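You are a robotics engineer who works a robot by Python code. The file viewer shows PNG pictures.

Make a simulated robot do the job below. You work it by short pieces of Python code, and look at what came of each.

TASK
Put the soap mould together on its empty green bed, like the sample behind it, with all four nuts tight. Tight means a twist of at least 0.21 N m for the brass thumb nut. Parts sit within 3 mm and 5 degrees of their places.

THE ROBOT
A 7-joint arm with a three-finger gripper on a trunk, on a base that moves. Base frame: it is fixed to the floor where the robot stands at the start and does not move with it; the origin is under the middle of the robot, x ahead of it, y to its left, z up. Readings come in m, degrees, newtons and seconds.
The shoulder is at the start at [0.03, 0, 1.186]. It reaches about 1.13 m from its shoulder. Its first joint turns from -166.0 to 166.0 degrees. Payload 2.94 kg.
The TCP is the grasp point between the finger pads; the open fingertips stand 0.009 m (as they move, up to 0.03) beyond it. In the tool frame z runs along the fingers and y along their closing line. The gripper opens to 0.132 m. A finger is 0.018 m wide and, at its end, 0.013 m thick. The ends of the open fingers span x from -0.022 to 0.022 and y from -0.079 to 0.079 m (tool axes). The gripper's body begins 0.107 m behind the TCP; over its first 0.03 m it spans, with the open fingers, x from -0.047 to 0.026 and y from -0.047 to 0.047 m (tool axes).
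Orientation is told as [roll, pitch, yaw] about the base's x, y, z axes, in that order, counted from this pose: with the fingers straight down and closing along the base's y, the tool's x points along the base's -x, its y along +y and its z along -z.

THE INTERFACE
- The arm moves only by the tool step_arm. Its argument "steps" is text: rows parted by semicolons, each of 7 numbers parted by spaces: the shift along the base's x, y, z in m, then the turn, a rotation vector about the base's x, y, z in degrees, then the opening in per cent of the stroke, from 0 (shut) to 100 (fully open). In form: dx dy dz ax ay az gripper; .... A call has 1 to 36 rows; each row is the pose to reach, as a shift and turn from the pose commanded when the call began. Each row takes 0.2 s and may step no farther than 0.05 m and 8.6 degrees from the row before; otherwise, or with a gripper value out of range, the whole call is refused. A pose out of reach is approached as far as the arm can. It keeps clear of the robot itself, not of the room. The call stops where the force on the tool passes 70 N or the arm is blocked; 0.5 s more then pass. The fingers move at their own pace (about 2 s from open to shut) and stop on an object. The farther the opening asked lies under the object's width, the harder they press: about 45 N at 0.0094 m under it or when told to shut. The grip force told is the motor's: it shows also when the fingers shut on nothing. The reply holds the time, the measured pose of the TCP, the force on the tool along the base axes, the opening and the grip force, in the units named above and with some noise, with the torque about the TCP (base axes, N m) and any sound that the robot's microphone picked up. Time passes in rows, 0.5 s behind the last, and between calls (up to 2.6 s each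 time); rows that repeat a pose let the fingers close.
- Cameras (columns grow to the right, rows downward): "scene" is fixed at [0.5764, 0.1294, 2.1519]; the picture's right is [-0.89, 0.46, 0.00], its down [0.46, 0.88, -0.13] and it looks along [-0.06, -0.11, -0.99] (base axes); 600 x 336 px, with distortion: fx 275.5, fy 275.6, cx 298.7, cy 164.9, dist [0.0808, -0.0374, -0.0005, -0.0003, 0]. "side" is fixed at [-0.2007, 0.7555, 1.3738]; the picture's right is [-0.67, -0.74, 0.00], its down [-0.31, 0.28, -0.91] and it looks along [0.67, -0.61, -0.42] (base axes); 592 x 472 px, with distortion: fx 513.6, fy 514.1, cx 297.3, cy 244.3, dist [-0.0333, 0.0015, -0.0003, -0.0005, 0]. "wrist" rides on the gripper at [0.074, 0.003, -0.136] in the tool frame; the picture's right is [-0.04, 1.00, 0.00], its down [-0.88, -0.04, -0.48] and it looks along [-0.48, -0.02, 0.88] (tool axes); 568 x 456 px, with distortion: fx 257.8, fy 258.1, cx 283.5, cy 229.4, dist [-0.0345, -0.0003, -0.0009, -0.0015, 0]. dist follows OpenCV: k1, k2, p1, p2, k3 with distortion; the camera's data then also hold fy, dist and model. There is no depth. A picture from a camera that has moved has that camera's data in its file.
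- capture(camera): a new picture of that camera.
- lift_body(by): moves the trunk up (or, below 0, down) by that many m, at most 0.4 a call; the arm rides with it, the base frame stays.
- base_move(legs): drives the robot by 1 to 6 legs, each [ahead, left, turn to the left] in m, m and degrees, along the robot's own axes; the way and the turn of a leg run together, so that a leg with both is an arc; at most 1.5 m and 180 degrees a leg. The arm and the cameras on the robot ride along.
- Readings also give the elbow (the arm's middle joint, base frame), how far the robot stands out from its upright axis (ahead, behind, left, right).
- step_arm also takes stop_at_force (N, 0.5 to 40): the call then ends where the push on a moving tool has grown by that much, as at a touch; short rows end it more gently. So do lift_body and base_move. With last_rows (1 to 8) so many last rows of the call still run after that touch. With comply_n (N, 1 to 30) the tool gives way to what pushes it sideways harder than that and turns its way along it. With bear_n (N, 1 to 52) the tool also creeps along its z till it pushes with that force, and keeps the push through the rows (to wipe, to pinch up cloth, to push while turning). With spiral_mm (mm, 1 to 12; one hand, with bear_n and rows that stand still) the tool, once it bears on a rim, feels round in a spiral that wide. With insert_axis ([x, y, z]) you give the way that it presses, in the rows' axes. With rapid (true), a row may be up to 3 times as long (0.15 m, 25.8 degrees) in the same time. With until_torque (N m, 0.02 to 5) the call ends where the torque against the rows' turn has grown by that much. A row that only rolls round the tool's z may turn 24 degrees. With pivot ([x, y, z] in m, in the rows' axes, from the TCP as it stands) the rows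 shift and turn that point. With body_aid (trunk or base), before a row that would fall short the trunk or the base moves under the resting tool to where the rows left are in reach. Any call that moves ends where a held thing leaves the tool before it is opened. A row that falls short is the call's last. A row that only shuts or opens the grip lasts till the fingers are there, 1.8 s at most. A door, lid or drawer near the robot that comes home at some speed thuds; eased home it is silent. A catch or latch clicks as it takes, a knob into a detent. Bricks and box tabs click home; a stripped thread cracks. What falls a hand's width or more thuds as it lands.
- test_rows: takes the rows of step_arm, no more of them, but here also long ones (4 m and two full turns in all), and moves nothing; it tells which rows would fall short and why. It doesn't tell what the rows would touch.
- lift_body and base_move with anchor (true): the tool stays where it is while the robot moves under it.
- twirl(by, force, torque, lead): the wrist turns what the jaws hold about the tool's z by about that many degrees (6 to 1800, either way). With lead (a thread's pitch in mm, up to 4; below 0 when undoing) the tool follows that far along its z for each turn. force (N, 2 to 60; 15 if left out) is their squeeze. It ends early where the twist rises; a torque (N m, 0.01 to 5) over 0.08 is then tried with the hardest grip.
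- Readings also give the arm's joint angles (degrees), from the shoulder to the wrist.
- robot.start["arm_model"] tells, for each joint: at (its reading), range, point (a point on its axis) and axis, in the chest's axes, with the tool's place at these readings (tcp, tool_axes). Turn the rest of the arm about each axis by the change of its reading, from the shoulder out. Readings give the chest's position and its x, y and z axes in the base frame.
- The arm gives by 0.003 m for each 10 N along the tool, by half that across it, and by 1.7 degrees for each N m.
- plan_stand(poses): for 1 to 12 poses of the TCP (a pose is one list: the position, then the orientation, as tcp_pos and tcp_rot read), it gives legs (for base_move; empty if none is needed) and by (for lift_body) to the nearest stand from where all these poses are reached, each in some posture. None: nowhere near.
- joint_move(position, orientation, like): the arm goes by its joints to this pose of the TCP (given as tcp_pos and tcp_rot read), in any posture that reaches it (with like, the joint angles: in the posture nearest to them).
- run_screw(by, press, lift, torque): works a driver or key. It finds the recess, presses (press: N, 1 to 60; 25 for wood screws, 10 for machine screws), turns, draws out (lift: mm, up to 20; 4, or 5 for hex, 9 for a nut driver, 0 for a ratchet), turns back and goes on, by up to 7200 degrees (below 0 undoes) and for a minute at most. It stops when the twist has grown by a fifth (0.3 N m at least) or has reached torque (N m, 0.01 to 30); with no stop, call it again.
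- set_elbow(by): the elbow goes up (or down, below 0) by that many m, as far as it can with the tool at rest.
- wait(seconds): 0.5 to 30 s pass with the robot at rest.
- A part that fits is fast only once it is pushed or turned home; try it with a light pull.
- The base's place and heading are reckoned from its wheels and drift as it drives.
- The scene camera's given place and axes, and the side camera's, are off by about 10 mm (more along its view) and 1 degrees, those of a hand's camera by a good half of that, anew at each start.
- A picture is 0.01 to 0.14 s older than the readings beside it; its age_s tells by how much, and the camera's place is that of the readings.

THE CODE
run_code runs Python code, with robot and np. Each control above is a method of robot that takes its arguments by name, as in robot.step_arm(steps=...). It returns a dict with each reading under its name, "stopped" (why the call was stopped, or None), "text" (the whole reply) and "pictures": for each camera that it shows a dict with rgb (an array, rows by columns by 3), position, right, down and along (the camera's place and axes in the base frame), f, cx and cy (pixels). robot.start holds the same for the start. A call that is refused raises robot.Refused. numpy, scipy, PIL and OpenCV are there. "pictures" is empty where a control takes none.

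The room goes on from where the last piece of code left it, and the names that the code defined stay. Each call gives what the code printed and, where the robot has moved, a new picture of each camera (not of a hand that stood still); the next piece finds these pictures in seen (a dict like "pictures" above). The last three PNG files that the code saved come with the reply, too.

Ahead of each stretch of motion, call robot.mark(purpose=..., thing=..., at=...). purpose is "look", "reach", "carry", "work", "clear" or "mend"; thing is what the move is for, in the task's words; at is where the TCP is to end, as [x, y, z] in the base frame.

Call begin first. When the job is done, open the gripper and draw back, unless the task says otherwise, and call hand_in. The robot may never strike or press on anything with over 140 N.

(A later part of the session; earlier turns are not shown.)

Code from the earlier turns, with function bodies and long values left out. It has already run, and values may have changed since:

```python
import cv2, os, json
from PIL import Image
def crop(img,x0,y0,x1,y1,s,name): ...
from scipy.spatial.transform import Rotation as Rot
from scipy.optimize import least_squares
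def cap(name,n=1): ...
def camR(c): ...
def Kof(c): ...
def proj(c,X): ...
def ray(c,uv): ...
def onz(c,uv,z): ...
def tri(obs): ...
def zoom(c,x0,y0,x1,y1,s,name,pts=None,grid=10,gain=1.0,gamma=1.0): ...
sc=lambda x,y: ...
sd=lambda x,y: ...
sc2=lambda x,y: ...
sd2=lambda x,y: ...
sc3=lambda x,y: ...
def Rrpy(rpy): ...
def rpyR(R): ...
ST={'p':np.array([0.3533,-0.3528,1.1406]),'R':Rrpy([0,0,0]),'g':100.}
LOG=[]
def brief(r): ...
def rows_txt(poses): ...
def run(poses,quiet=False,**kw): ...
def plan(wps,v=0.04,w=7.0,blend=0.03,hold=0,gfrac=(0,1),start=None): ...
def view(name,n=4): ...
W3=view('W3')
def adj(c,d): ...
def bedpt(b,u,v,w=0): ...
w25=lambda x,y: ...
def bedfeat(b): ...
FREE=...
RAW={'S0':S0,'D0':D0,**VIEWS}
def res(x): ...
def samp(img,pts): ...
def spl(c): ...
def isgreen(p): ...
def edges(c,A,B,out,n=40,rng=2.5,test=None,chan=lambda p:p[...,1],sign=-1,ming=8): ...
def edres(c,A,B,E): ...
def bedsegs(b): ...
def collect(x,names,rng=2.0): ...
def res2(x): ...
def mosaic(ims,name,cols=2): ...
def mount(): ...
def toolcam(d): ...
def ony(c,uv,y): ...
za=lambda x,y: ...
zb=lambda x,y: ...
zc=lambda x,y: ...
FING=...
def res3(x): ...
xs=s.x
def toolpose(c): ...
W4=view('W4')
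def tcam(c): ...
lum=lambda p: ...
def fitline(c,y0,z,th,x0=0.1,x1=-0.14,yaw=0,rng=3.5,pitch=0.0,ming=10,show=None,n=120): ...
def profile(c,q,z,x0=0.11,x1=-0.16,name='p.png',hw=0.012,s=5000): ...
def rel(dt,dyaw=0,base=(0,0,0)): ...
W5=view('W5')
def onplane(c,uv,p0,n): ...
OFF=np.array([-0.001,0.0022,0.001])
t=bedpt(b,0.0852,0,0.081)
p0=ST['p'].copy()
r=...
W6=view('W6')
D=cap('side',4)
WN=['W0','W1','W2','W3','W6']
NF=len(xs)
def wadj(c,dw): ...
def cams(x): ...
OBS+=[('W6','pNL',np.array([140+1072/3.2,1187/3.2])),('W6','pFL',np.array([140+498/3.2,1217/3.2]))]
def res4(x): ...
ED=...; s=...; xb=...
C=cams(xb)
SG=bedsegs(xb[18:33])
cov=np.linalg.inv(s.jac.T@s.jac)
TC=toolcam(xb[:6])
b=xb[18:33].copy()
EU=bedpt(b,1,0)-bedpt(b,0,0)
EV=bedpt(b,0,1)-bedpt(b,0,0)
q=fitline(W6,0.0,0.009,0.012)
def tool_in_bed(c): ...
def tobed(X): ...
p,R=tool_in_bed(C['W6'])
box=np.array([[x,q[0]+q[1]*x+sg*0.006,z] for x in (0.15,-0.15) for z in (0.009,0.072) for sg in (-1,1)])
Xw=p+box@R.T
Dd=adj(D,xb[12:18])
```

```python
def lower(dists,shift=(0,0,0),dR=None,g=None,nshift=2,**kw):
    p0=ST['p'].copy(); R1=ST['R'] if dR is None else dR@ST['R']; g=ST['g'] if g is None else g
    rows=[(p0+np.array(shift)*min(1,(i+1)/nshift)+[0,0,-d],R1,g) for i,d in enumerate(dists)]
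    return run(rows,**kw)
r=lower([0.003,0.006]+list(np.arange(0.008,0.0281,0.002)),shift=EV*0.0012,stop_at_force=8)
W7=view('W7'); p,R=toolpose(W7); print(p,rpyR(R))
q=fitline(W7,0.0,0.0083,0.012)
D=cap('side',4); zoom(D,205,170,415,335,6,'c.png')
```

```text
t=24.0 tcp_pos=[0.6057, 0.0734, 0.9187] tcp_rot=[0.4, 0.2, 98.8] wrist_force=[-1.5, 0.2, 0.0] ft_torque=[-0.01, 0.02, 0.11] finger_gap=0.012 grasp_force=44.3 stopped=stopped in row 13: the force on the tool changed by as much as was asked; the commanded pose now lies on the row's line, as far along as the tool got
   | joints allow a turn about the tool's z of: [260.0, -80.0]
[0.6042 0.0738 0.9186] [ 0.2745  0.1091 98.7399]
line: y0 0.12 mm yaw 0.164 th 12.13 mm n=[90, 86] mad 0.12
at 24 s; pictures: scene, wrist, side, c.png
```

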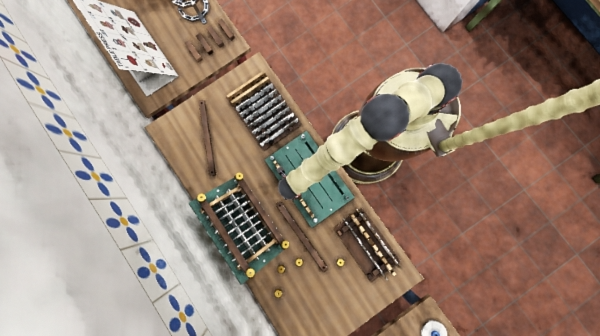

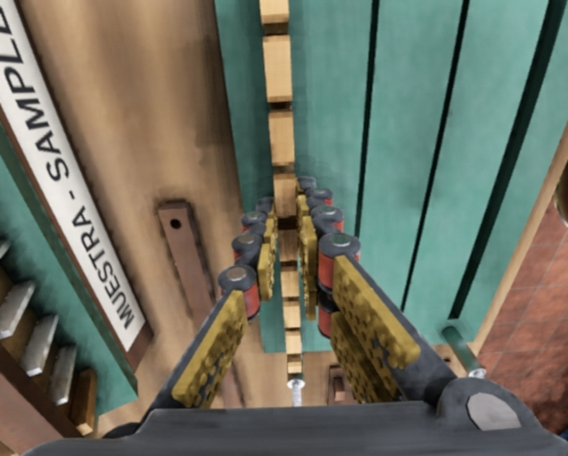

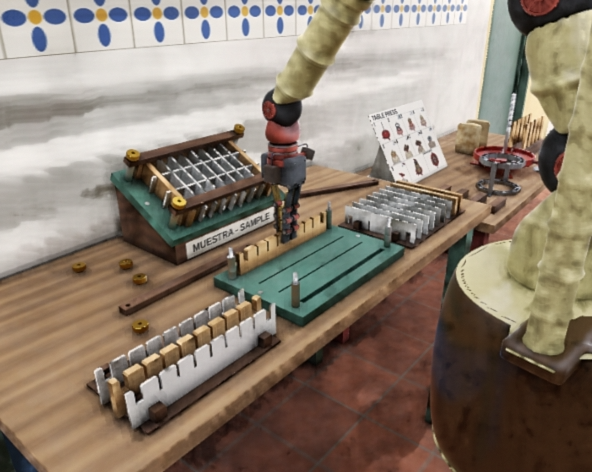

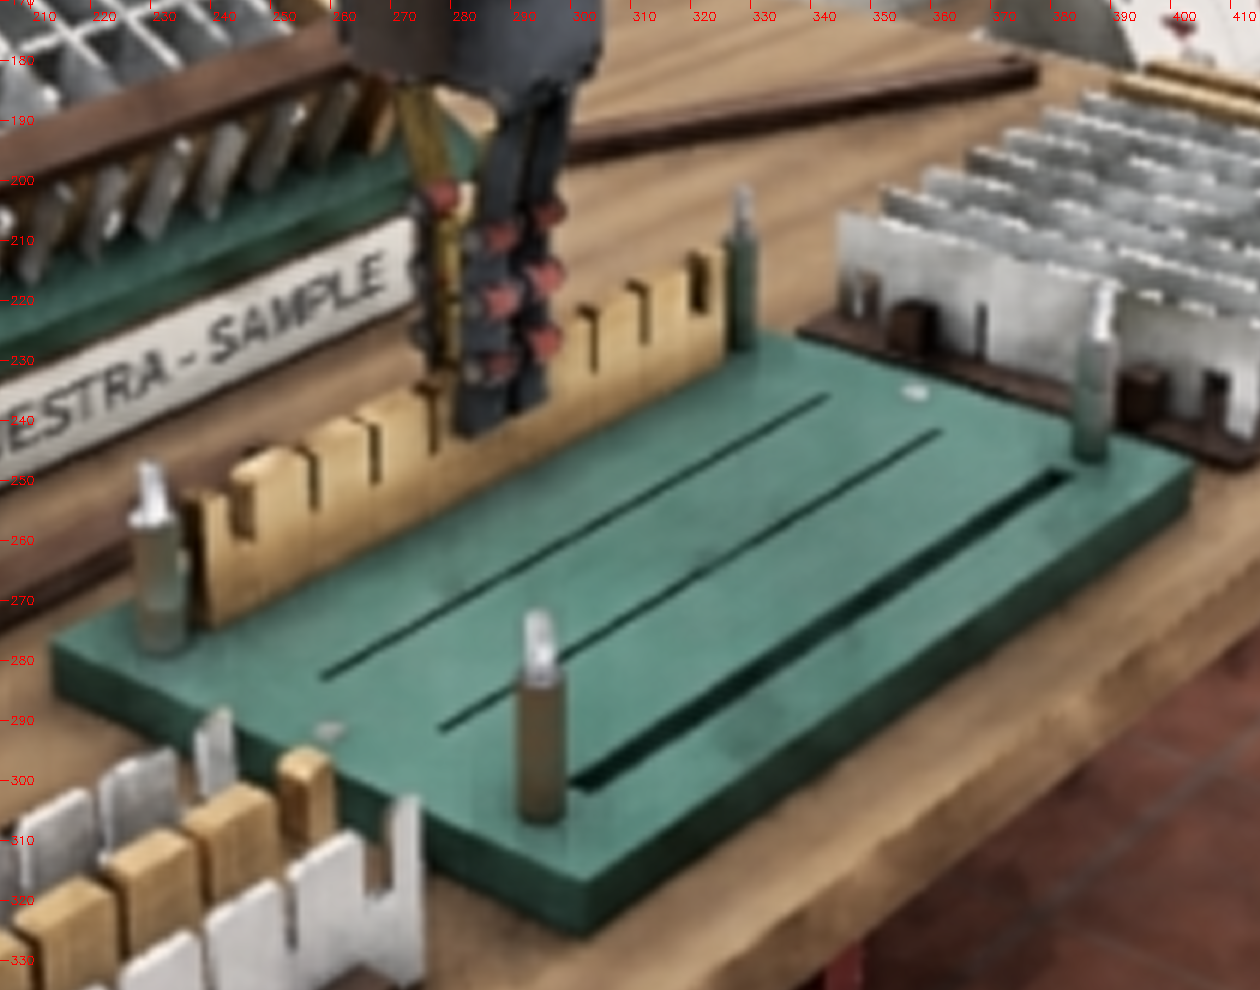

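```python
ST['p']=W6['cmd'][0]+EV*0.0012; ST['p'][2]=0.9187-0.0015; ST['R']=W6['cmd'][1].copy()
OFF=np.array([-0.0012,0.0026,0.0012])
def run(poses,quiet=False,**kw):
    r=robot.step_arm(steps=rows_txt(poses),**kw); LOG.append(r)
    if r['stopped'] is None and not any(k in kw for k in ('bear_n','comply_n')):
        ST['p'],ST['R'],ST['g']=poses[-1][0].copy(),poses[-1][1].copy(),poses[-1][2]
    else:
        import re
        m=re.search(r'row (\d+)',r['stopped'] or ''); k=int(m.group(1))-1 if m else len(poses)-1
        meas=np.array(r['tcp_pos'])-OFF
        if r['stopped'] and "row's line" in r['stopped']:
            pts=[ST['p']]+[p for p,_,_ in poses[:k+1]]; best=None
            for A,B in zip(pts[:-1],pts[1:]):
                d=B-A
                if d@d<1e-12: continue
                t=np.clip((meas-A)@d/(d@d),0,1); X=A+t*d; e=np.linalg.norm(X-meas)
                if best is None or e<best[0]: best=(e,X)
            ST['p']=best[1]; ST['R']=poses[k][1].copy()
        else:
            ST['p']=meas; ST['R']=poses[k][1].copy()
        ST['g']=poses[k][2]
    ST['r']=r
    if not quiet: brief(r)
    return r
def wcam(c): 
    o=adj(c,xb[:6]); spl(o); return o
def rect(c,ctr,e1,e2,h1,h2,s=4000,name=None,tick=0.016,gamma=1):
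    """rectified view of a plane: columns along e1, rows along e2"""
    a=np.arange(-h1,h1,1/s); bb=np.arange(-h2,h2,1/s)
    X=np.array(ctr)+a[None,:,None]*np.array(e1)+bb[:,None,None]*np.array(e2)
    uv=proj(c,X.reshape(-1,3)).reshape(len(bb),len(a),2); im=samp(spl(c),uv)
    H,W=c['rgb'].shape[:2]; im[(uv[...,0]<0)|(uv[...,0]>W-1)|(uv[...,1]<0)|(uv[...,1]>H-1)]=0
    im=(255*(np.clip(im,0,255)/255)**gamma).astype(np.uint8).copy()
    for x in np.arange(-int(h1/tick),int(h1/tick)+1)*tick:
        j=int(round((x+h1)*s)); cv2.line(im,(j,0),(j,14),(255,0,255),1); cv2.putText(im,'%d'%round(x*1e3),(j+2,12),0,0.4,(255,0,255),1)
    for y in np.arange(-int(h2/tick),int(h2/tick)+1)*tick:
        j=int(round((y+h2)*s)); cv2.line(im,(0,j),(14,j),(255,0,255),1); cv2.putText(im,'%d'%round(y*1e3),(16,j+4),0,0.4,(255,0,255),1)
    if name: Image.fromarray(im).save(name)
    return im
def fitw(c,ctr,yaw,th,half=0.14,rng=3.5,n=120,ming=10,sides=(-1,1),lo=None):
    """top face of a plate in the base frame; yaw (deg) of its length direction from +y. returns centre, yaw, thickness"""
    q=np.array([0,np.radians(yaw),th]); ctr=np.array(ctr,float); e0=np.array([np.cos(q[1]),np.sin(q[1]),0]); lo=-half if lo is None else lo
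    def segs(q):
        e=np.array([np.cos(q[1]),np.sin(q[1]),0]); v=np.array([-e[1],e[0],0]); m=ctr+e0*q[0]
        return [(m+v*lo+sg*e*q[2]/2,m+v*half+sg*e*q[2]/2,sg*e) for sg in sides]
    for rg in (rng,1.8):
        Es=[edges(c,A,B,o,n,rg,chan=lum,ming=ming) for A,B,o in segs(q)]
        f=lambda q:np.r_[np.concatenate([edres(c,A,B,E) for (A,B,o),E in zip(segs(q),Es)]),(q[2]-th)*200]
        q=least_squares(f,q,loss='cauchy',f_scale=0.2,x_scale=1e-3).x
    m=ctr+e0*q[0]; print('plate',m,'yaw %.3f th %.2f n=%s mad %.2f'%(np.degrees(q[1]),q[2]*1e3,[len(E) for E in Es],np.median(np.abs(f(q)))))
    return m,np.degrees(q[1]),q[2]
c5=wcam(W5); c4=wcam(W4); c3=wcam(W3)
w3c=np.array([0.4784,0.4488,0.9062]); a=np.radians(8.55); ev=np.array([-np.sin(a),np.cos(a),0]); eu=np.array([np.cos(a),np.sin(a),0])
mosaic([rect(c,w3c-eu*0.057,ev,-eu,0.16,0.07) for c in (c5,c4)],'a.png',cols=1)
for c in (c3,c4,c5):
    for k,th in enumerate((0.012,0.003,0.012,0.003)): fitw(c,w3c-eu*0.038*k,8.5,th,rng=4)
    print()
```

```text
plate [0.4799 0.449  0.9062] yaw 8.683 th 12.43 n=[92, 92] mad 0.21
plate [0.4424 0.4434 0.9062] yaw 8.670 th 4.93 n=[117, 117] mad 0.15
plate [0.405  0.4378 0.9062] yaw 8.544 th 12.55 n=[41, 61] mad 0.19
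plate [0.3666 0.432  0.9062] yaw 9.153 th 4.33 n=[60, 50] mad 0.34

plate [0.4795 0.449  0.9062] yaw 8.564 th 12.36 n=[95, 95] mad 0.13
plate [0.4421 0.4433 0.9062] yaw 8.546 th 4.33 n=[48, 48] mad 0.16
plate [0.4047 0.4377 0.9062] yaw 8.634 th 12.05 n=[69, 68] mad 0.15
plate [0.3673 0.4321 0.9062] yaw 8.637 th 4.10 n=[83, 87] mad 0.07

plate [0.4779 0.4487 0.9062] yaw 8.583 th 12.26 n=[75, 84] mad 0.13
plate [0.441  0.4432 0.9062] yaw 8.633 th 4.27 n=[58, 63] mad 0.18
plate [0.4037 0.4376 0.9062] yaw 8.613 th 12.06 n=[61, 61] mad 0.11
plate [0.3662 0.4319 0.9062] yaw 8.571 th 4.22 n=[76, 79] mad 0.09
at 24 s; pictures: a.png
```

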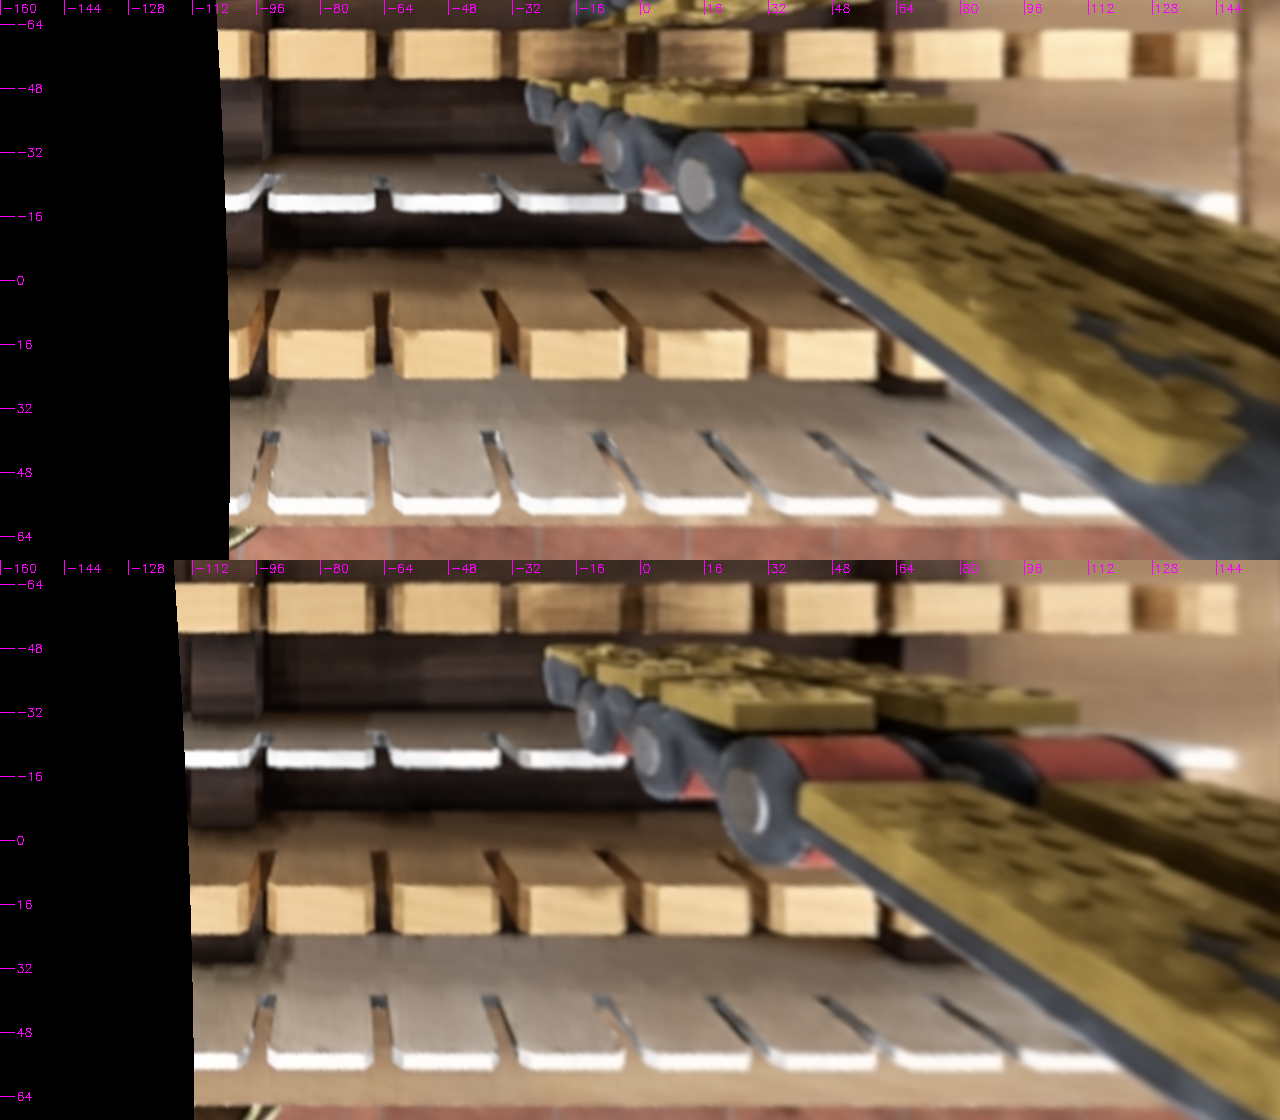

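```python
RK={'s2':np.array([0.4418,0.4427,0.9062]),'w1':np.array([0.4044,0.4371,0.9062]),'s0':np.array([0.3667,0.4314,0.9062])}
def release_to(tgt,yaw,g_open,g_next,zsafe,thing,nextthing,v=0.04,last=0.03):
    p0=ST['p'].copy()
    robot.mark(purpose='clear',thing=thing,at=[p0[0],p0[1],zsafe])
    r=run([(p0,ST['R'],g_open)],quiet=True); print('open',r['finger_gap'],r['wrist_force'],r['stopped'])
    robot.mark(purpose='reach',thing=nextthing,at=list(map(float,tgt)))
    t=np.array(tgt)-OFF
    rows=plan([([p0[0],p0[1],zsafe],None,g_open),([t[0],t[1],zsafe],[0,0,yaw],g_next),(t,None,g_next)],hold=1,v=v,blend=last)
    return run(rows)
def posechk(c):
    p,R=toolpose(c); print('cam-pose',p,rpyR(R),'off',(p-ST['p'])*1000,(np.array(ST['r']['tcp_pos'])-ST['p'])*1000)
r=release_to(RK['s2']+[0,0,0.010],98.6,18,14,0.985,'long wooden wall','long steel divider')
c=view('W8'); posechk(c)
q=fitline(c,0.0,0.010,0.004,rng=5)
mosaic([profile(c,q,z,name=None) for z in (0.009,0.010,0.011)],'a.png',cols=1)
```

```text
open 0.0232 [-0.1, 0.2, 0.8] None
t=28.3 tcp_pos=[0.441, 0.442, 0.916] tcp_rot=[0.3, 0.0, 98.7] wrist_force=[0.5, 1.5, 0.3] ft_torque=[0.0, -0.02, 0.01] finger_gap=0.0196 grasp_force=0.1 stopped=None
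   | joints allow a turn about the tool's z of: [220.0, -120.0]
cam-pose [0.4395 0.4438 0.9169] [ 0.325   0.0256 98.6917] off [-3.5121  3.6639  1.9495] [-2.   1.9  1. ]
line: y0 0.21 mm yaw 0.105 th 4.47 mm n=[108, 109] mad 0.12
at 28 s; pictures: scene, wrist, side, a.png
```

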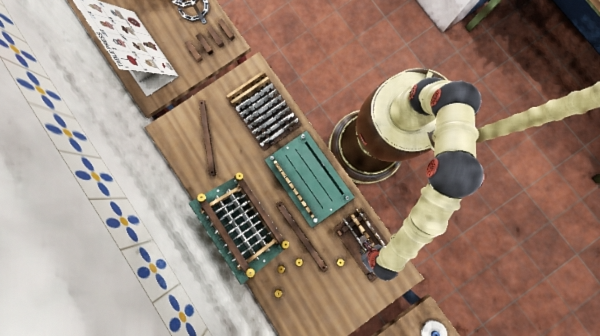

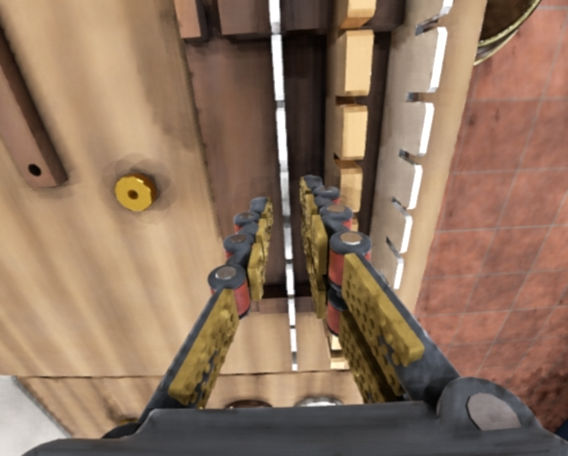

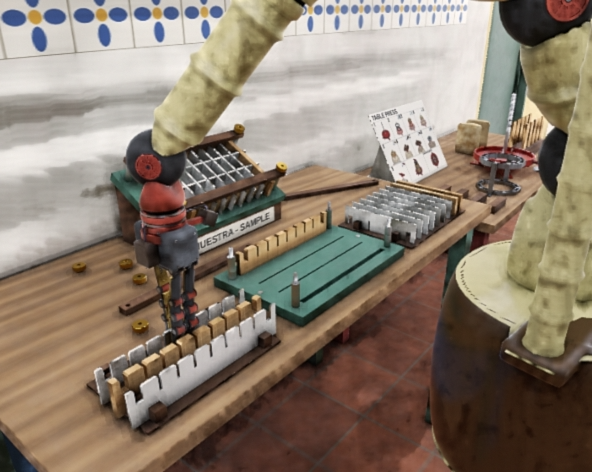

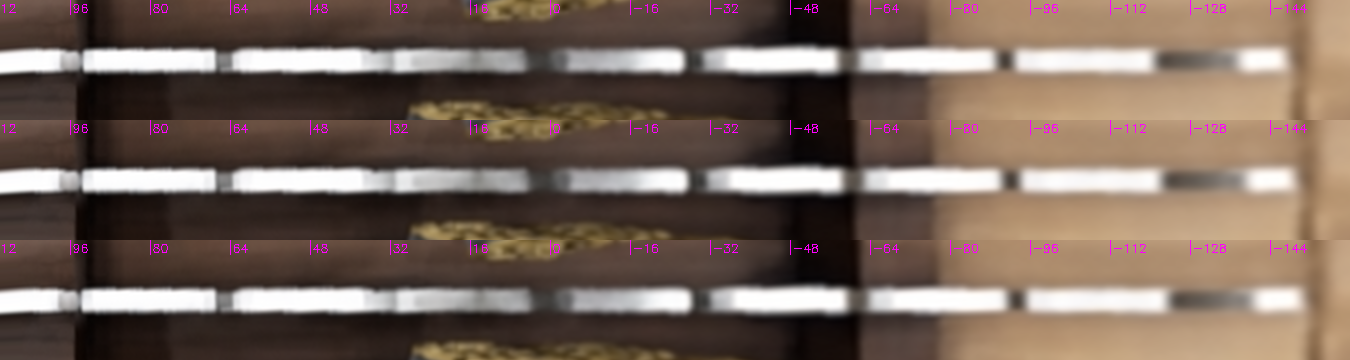

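```python
PLACED={'g3':(0.085,0.012)}
GRO={'g0':(-0.085,0.012),'g1':(-0.027,0.004),'g2':(0.027,0.004),'g3':(0.085,0.012)}
HT=0.0503
def locsegs(c,skip=()):
    S=[]; cp=tobed(c['position'])[0]; Z=np.array([0,0,1.])
    gt=lambda a,bb:isgreen(a) and lum(bb)<0.6*lum(a)
    for k,(u,w) in GRO.items():
        if k in skip: continue
        if k not in PLACED:
            for sg in (-1,1): S.append((k,bedpt(b,u+sg*w/2,-.146),bedpt(b,u+sg*w/2,.146),-sg*EU,60,dict(test=gt),0.09,0.3))
            for sg in (-1,1): S.append((k+'e',bedpt(b,u-w*.2,sg*.1499),bedpt(b,u+w*.2,sg*.1499),-sg*EV,6 if w>0.008 else 3,dict(test=gt),0.09 if w>0.008 else 0.3,0.3))
    ot=dict(test=lambda a,bb:a[1]>a[0]+15 and a[2]>a[0]+5 and bb[0]>bb[1],chan=lambda p:p[...,1]-p[...,0],ming=5)
    for sg in (-1,1):
        if cp[0]*sg<b[4]-0.01: S.append(('ou',bedpt(b,sg*b[4],-b[5]+.004),bedpt(b,sg*b[4],b[5]-.004),sg*EU,60,ot,0,0.5))
        if cp[1]*sg<b[5]-0.01: S.append(('ov',bedpt(b,-b[4]+.004,sg*b[5]),bedpt(b,b[4]-.004,sg*b[5]),sg*EV,80,ot,0,0.4))
    return S
def localize(c0,skip=(),extra=None,verbose=True,rngs=(3.5,1.8),sp=0.001,sr=0.07):
    c=wcam(c0); d=np.zeros(6); S=locsegs(c,skip)+(extra(c) if extra else [])
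    for rg in rngs:
        cc=wadj(c,d); Es=[edges(cc,s[1],s[2],s[3],s[4],rg,**s[5]) for s in S]
        def f(d):
            cc=wadj(c,d)
            return np.concatenate([(edres(cc,s[1],s[2],E)+s[6])/s[7] for s,E in zip(S,Es) if len(E)]+[d/np.array([sp]*3+[np.radians(sr)]*3)])
        sol=least_squares(f,d,loss='soft_l1',x_scale=1e-3); d=sol.x
    cc=wadj(c,d)
    if verbose:
        print('loc d',np.round(d[:3]*1e3,2),np.round(np.degrees(d[3:]),3),' '.join('%s:%d/%.2f'%(s[0],len(E),np.median(edres(cc,s[1],s[2],E))+s[6]) for s,E in zip(S,Es) if len(E)))
    return cc
def heldpose(cc,q,x0,ztop,H,half):
    p,R=tool_in_bed(cc)
    pts=np.array([[x0+x,q[0]+q[1]*(x0+x),z] for z in (ztop,ztop+H) for x in (half,0,-half)])
    B=tobed(p+pts@R.T); print('tool',p,rpyR(R)); print('top',np.round(B[:3]*1e3,2).tolist(),'\nbot',np.round(B[3:]*1e3,2).tolist()); return B
def grip_carry(tgt,yaw,zsafe,thing,final,v=0.035,corr=None):
    rows=[]
    if corr is not None: rows.append((*corr,ST['g']))
    p0,R0_=corr if corr is not None else (ST['p'].copy(),ST['R'].copy())
    r=run(rows+[(p0,R0_,0)],quiet=True); print('grip',r['finger_gap'],r['grasp_force'],r['wrist_force'],r['stopped'])
    if r['grasp_force']<30: r=robot.wait(seconds=0.5); print('grip',r['finger_gap'],r['grasp_force'])
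    assert r['finger_gap']>0.001 and r['grasp_force']>30
    robot.mark(purpose='carry',thing=thing,at=list(map(float,final)))
    t=np.array(tgt)-OFF
    return run(plan([([p0[0],p0[1],zsafe],None,0),([t[0],t[1],zsafe],[0,0,yaw],0),(t,None,0)],hold=1,v=v))
r=grip_carry(bedpt(b,0.027,0,0.080),98.55,1.022,'long steel divider',bedpt(b,0.027,0,0.0605))
c=view('W9'); posechk(c)
q=fitline(c,0.0,0.0105,0.004,rng=4)
mosaic([profile(c,q,z,name=None) for z in (0.0095,0.0105,0.0115)],'a.png',cols=1)
cc=localize(c,skip=('g2',)); B=heldpose(cc,q,0.0003,0.0105,0.063,0.15)
D=cap('side',4); zoom(D,205,170,415,335,6,'c.png')
```

```text
grip 0.004 38.5 [-0.2, 1.1, -0.2] None
t=33.6 tcp_pos=[0.5472, 0.0647, 0.9399] tcp_rot=[0.3, 0.0, 98.7] wrist_force=[0.1, 0.1, -0.7] ft_torque=[-0.02, 0.0, 0.0] finger_gap=0.004 grasp_force=42.7 stopped=None
   | joints allow a turn about the tool's z of: [260.0, -80.0]
cam-pose [0.5474 0.0653 0.9396] [ 0.2717  0.0102 98.7004] off [-1.5117  2.681   0.9884] [-1.7082  2.0629  1.3165]
line: y0 0.09 mm yaw 0.171 th 4.37 mm n=[108, 110] mad 0.13
loc d [-0.19 -0.28 -0.51] [ 0.04  -0.007  0.037] g0:54/0.12 g0:53/0.03 g0e:2/0.25 g1:36/0.13 g1:35/0.15 ou:48/0.17 ou:45/0.02 ov:23/0.03
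tool [0.5472 0.0651 0.9391] [ 0.2587 -0.028  98.7375]
top [[26.06, -150.33, 68.75], [26.32, -0.33, 68.82], [26.59, 149.67, 68.89]] 
bot [[25.78, -150.3, 5.75], [26.04, -0.3, 5.82], [26.3, 149.7, 5.89]]
at 34 s; pictures: scene, wrist, side, a.png, c.png
```

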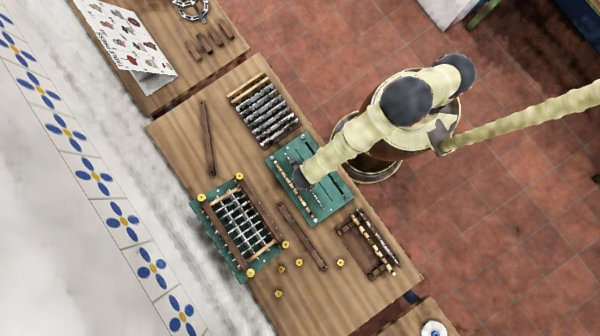

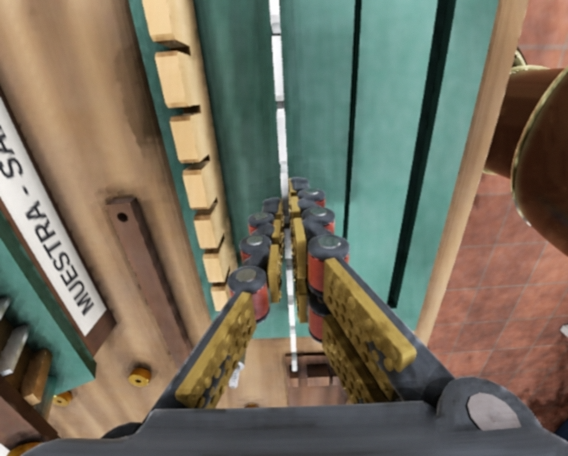

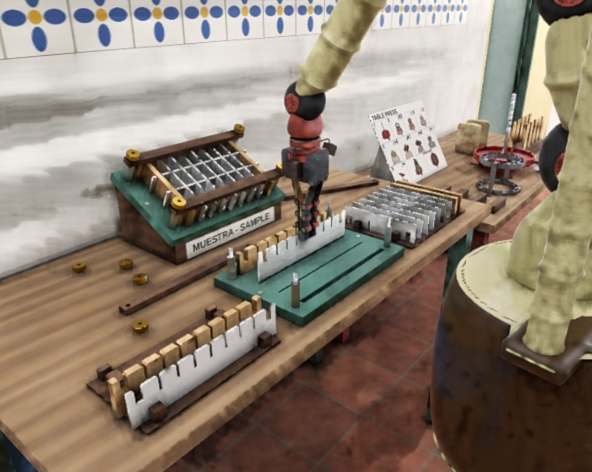

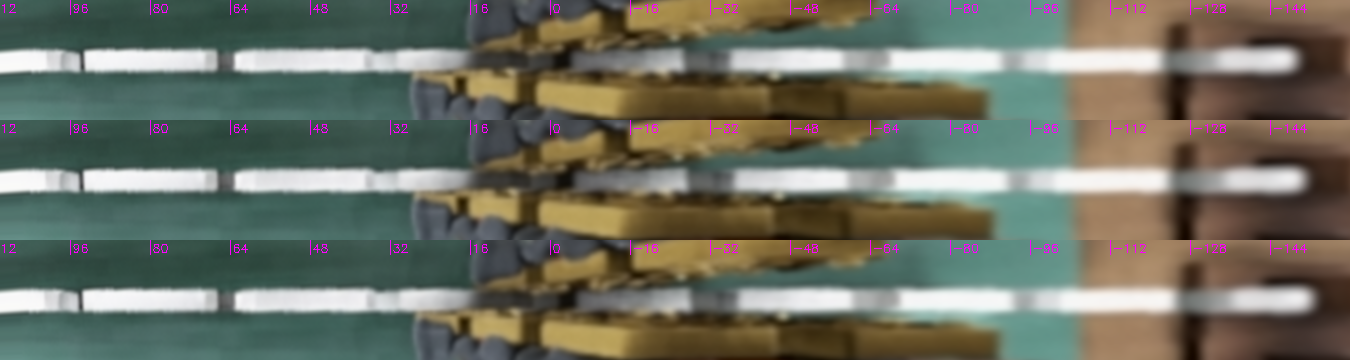

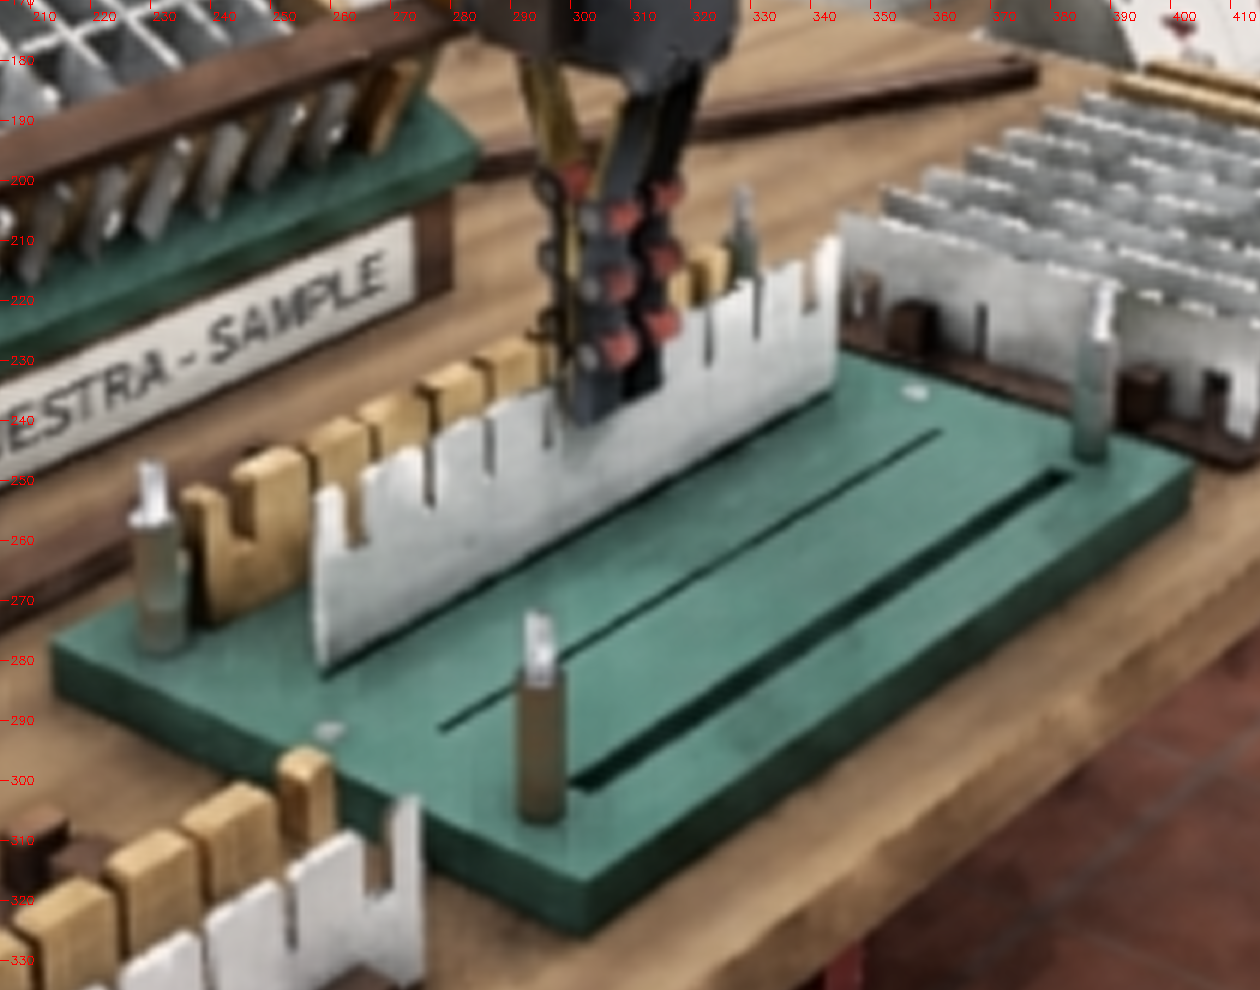

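```python
m,yw,th=fitw(cc,bedpt(b,0.085,0,0.05),np.degrees(b[3]),0.012); print(tobed(m)*1e3)
Rz=lambda a:Rot.from_euler('z',a,degrees=True).as_matrix()
r=lower([0.0015,0.003]+list(np.arange(0.0045,0.008,0.0015))+list(np.arange(0.010,0.0251,0.002)),shift=EU*0.00096+EV*0.0003,dR=Rz(0.1),nshift=1,stop_at_force=8)
c=view('W10'); posechk(c)
q=fitline(c,0.0,0.0097,0.004)
cc=localize(c,skip=('g2',)); B=heldpose(cc,q,0.0002,0.0097,0.063,0.15)
D=cap('side',4); zoom(D,205,170,415,335,6,'c.png')
```

```text
plate [0.6052 0.074  0.9098] yaw 8.438 th 11.93 n=[24, 77] mad 0.09
[[85.1286 -0.     50.    ]]
t=36.9 tcp_pos=[0.5489, 0.0653, 0.9194] tcp_rot=[0.5, 0.1, 98.8] wrist_force=[-2.1, 0.0, 1.9] ft_torque=[-0.07, 0.08, 0.01] finger_gap=0.004 grasp_force=43.2 stopped=stopped in row 13: the force on the tool changed by as much as was asked; the commanded pose now lies on the row's line, as far along as the tool got
   | joints allow a turn about the tool's z of: [260.0, -80.0]
cam-pose [0.5471 0.0654 0.9208] [ 0.5788  0.0582 98.7765] off [-2.7183  2.3039  2.597 ] [-0.9121  2.2216  1.2   ]
line: y0 0.10 mm yaw 0.148 th 4.49 mm n=[106, 111] mad 0.12
loc d [ 1.54  0.41 -0.64] [ 0.064 -0.035  0.   ] g0:53/0.16 g0:50/0.06 g1:39/0.13 g1:33/0.21 ou:48/0.18 ou:42/0.03 ov:27/0.01
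tool [0.5487 0.0659 0.9202] [ 0.5345  0.0003 98.7769]
top [[27.81, -149.66, 50.75], [27.91, 0.34, 50.74], [28.01, 150.34, 50.74]] 
bot [[27.22, -149.66, -12.25], [27.32, 0.34, -12.25], [27.42, 150.34, -12.26]]
at 37 s; pictures: scene, wrist, side, c.png
```

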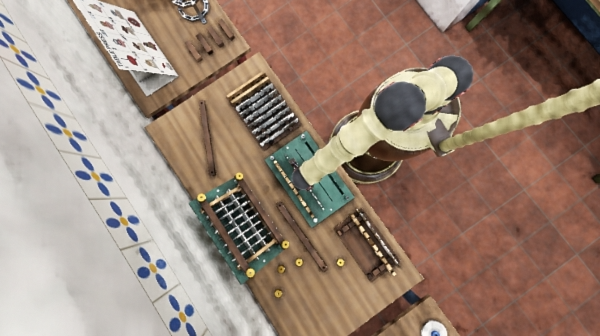

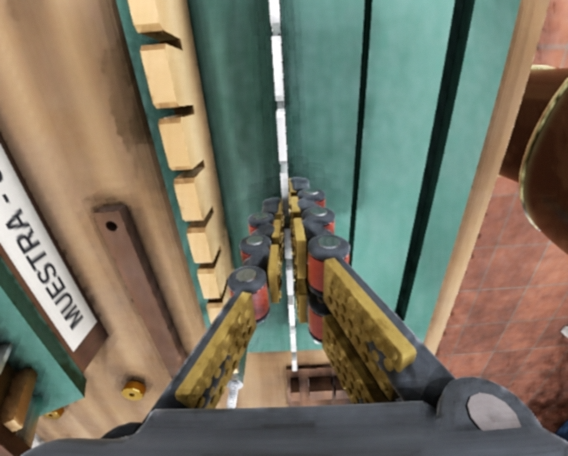

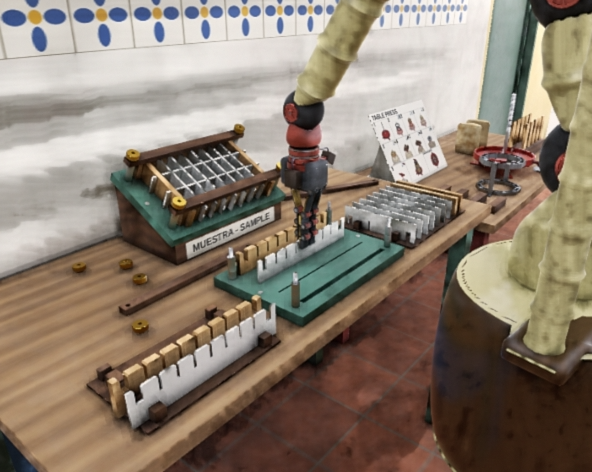

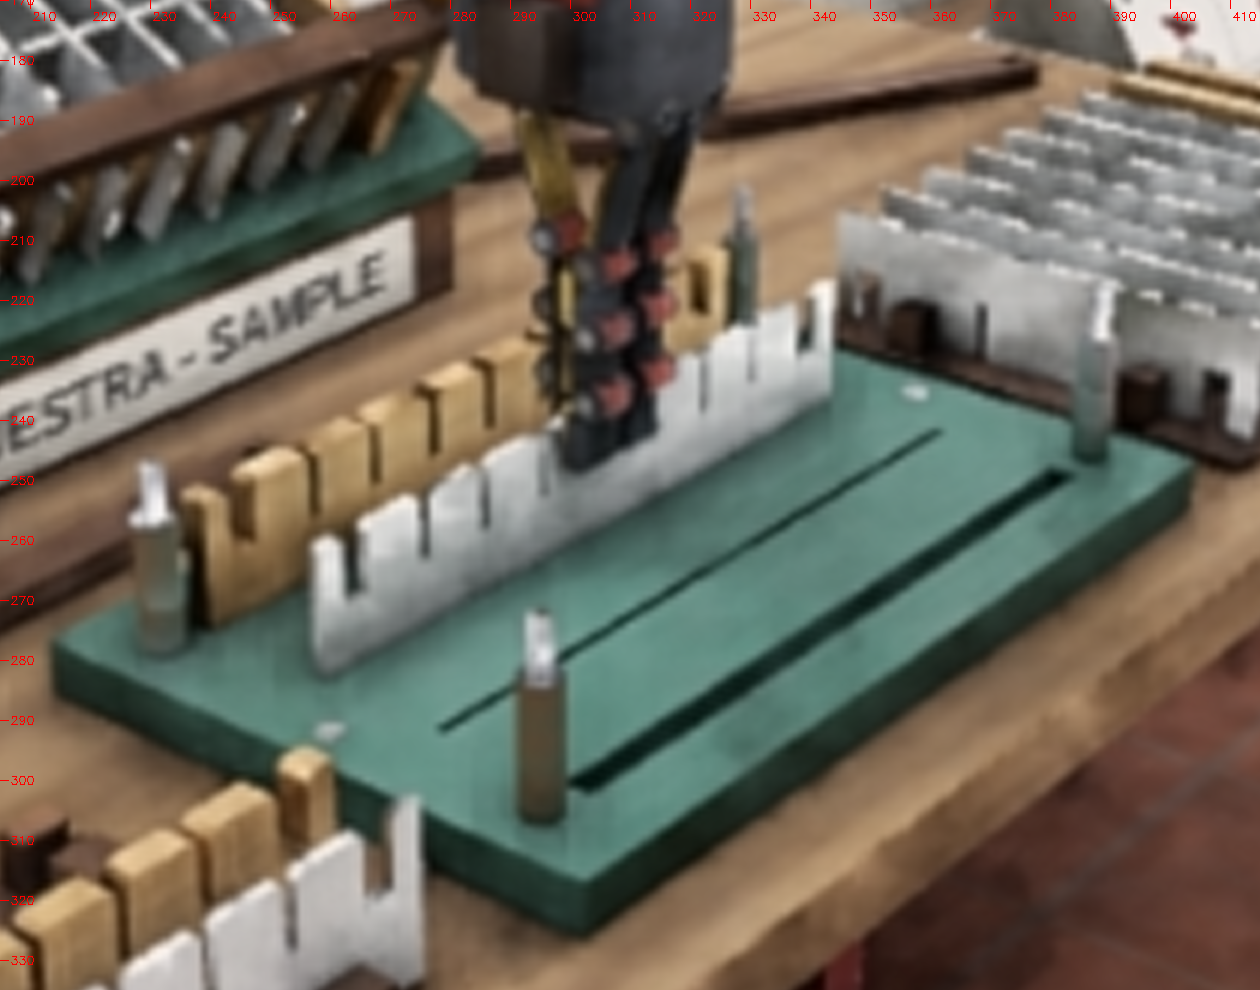

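```python
PLACED['g2']=GRO['g2']
OFF=np.array([-0.0015,0.0025,0.0012])
def release_to(tgt,rpy,g_open,g_next,zsafe,thing,nextthing,v=0.04,last=0.03):
    p0=ST['p'].copy()
    robot.mark(purpose='clear',thing=thing,at=[p0[0],p0[1],zsafe])
    r=run([(p0,ST['R'],g_open)],quiet=True); print('open',r['finger_gap'],r['wrist_force'],r['stopped'])
    robot.mark(purpose='reach',thing=nextthing,at=list(map(float,tgt)))
    t=np.array(tgt)-OFF
    rows=plan([([p0[0],p0[1],zsafe],None,g_open),([t[0],t[1],zsafe],rpy,g_next),(t,None,g_next)],hold=1,v=v,blend=last)
    return run(rows)
r=release_to(RK['s0']+[0,0,0.010],[-0.3,0,98.5],14,14,0.985,'long steel divider','second long steel divider')
c=view('W11'); posechk(c)
q=fitline(c,0.0,0.010,0.004,rng=5)
mosaic([profile(c,q,z,name=None) for z in (0.009,0.010,0.011)],'a.png',cols=1)
```

```text
open 0.0179 [-0.6, -0.2, 0.0] None
t=41.3 tcp_pos=[0.3654, 0.4308, 0.9162] tcp_rot=[-0.2, 0.0, 98.7] wrist_force=[0.2, 0.5, 0.2] ft_torque=[-0.02, 0.01, 0.02] finger_gap=0.0179 grasp_force=0.0 stopped=None
   | joints allow a turn about the tool's z of: [210.0, -120.0]
cam-pose [0.3659 0.4314 0.9164] [-0.0877  0.0065 98.8222] off [-2.3138  2.5404  1.3972] [-2.8  1.9  1.2]
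line: y0 0.39 mm yaw 0.148 th 4.46 mm n=[113, 115] mad 0.13
at 41 s; pictures: scene, wrist, side, a.png
```

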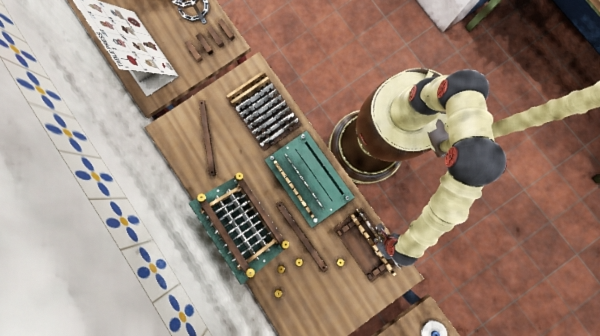

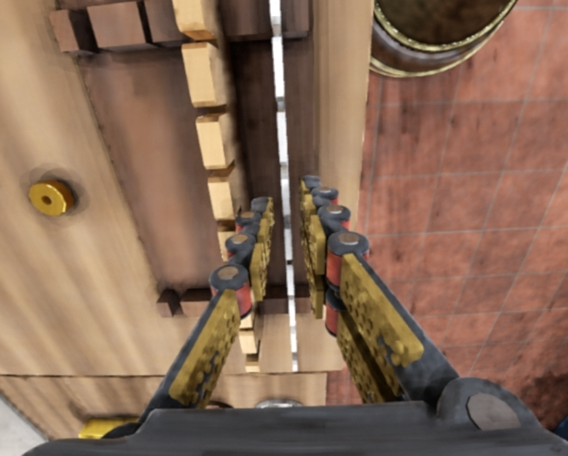

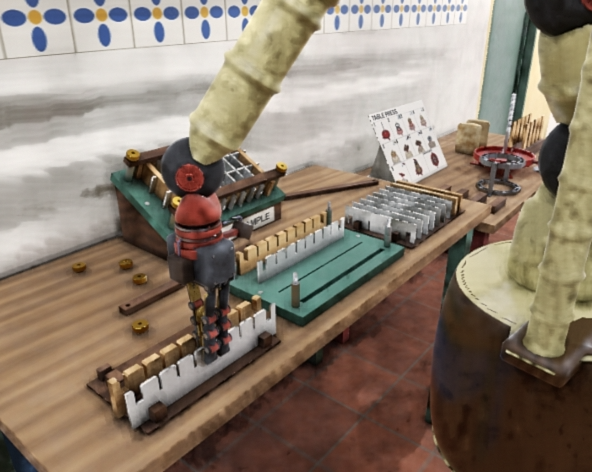

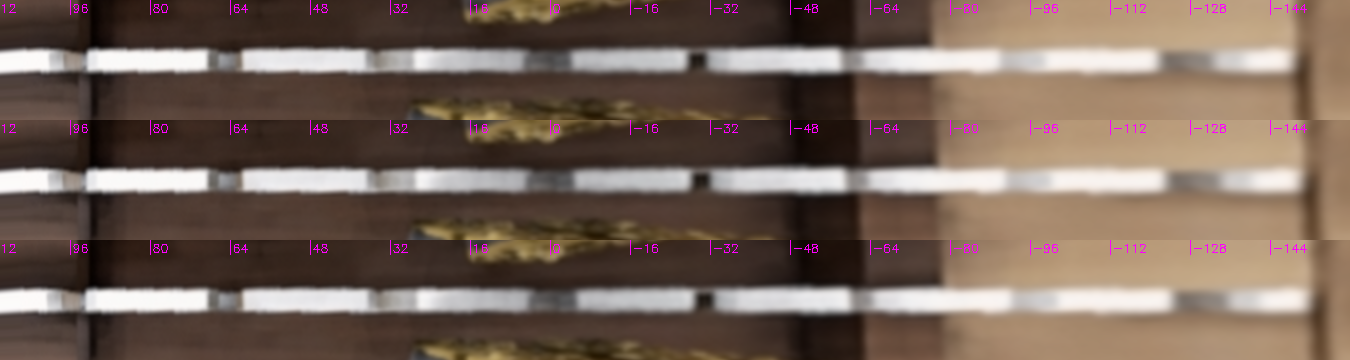

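```python
def grip_carry(tgt,rpy,zsafe,thing,final,v=0.035,corr=None):
    rows=[]
    if corr is not None: rows.append((*corr,ST['g']))
    p0,R0_=corr if corr is not None else (ST['p'].copy(),ST['R'].copy())
    r=run(rows+[(p0,R0_,0)],quiet=True); print('grip',r['finger_gap'],r['grasp_force'],r['wrist_force'],r['stopped'])
    if r['grasp_force']<30: r=robot.wait(seconds=0.5); print('grip',r['finger_gap'],r['grasp_force'])
    assert r['finger_gap']>0.001 and r['grasp_force']>30
    robot.mark(purpose='carry',thing=thing,at=list(map(float,final)))
    t=np.array(tgt)-OFF
    return run(plan([([p0[0],p0[1],zsafe],None,0),([t[0],t[1],zsafe],rpy,0),(t,None,0)],hold=1,v=v))
r=grip_carry(bedpt(b,-0.027,0,0.079),[-0.3,0,98.6],1.022,'second long steel divider',bedpt(b,-0.027,0,0.060))
c=view('W12'); posechk(c)
q=fitline(c,0.0,0.010,0.004,rng=4)
mosaic([profile(c,q,z,name=None) for z in (0.009,0.010,0.011)],'a.png',cols=1)
cc=localize(c,skip=('g1',)); B=heldpose(cc,q,0.0,0.0097,0.063,0.15)
for u,th in ((0.085,0.012),(0.027,0.004)):
    m,yw,th=fitw(cc,bedpt(b,u,0,0.05),np.degrees(b[3]),th); print(tobed(m)*1e3)
rect(cc,bedpt(b,0,0,0.05),EV,-EU,0.2,0.13,s=3200,name='b.png')
```

```text
grip 0.0038 39.5 [-1.4, 1.0, 0.1] None
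t=46.5 tcp_pos=[0.4959, 0.0564, 0.94] tcp_rot=[-0.2, -0.1, 98.7] wrist_force=[-0.3, -0.3, -1.4] ft_torque=[0.0, -0.01, 0.04] finger_gap=0.0038 grasp_force=42.3 stopped=None
   | joints allow a turn about the tool's z of: [260.0, -80.0]
cam-pose [0.4931 0.0573 0.9408] [-0.2113 -0.2213 98.7328] off [-2.7157  2.7327  3.2155] [0.0752 1.8001 2.4165]
line: y0 0.10 mm yaw 0.148 th 4.37 mm n=[106, 106] mad 0.13
loc d [ 1.69 -0.58 -0.79] [-0.002 -0.002  0.021] g0:42/0.17 g0:35/0.14 ou:39/0.16 ov:20/-0.00
tool [0.4948 0.0567 0.94  ] [-0.2135 -0.2192 98.7539]
top [[-26.84, -150.38, 69.95], [-26.68, -0.38, 70.53], [-26.52, 149.62, 71.1]] 
bot [[-26.6, -150.14, 6.95], [-26.44, -0.14, 7.53], [-26.28, 149.86, 8.1]]
plate [0.6051 0.074  0.9098] yaw 8.438 th 12.05 n=[37, 82] mad 0.06
[[85.0468  0.     50.    ]]
plate [0.5481 0.0653 0.9098] yaw 8.597 th 4.27 n=[63, 78] mad 0.08
[[27.4158  0.     50.    ]]
at 46 s; pictures: scene, wrist, side, a.png, b.png
```

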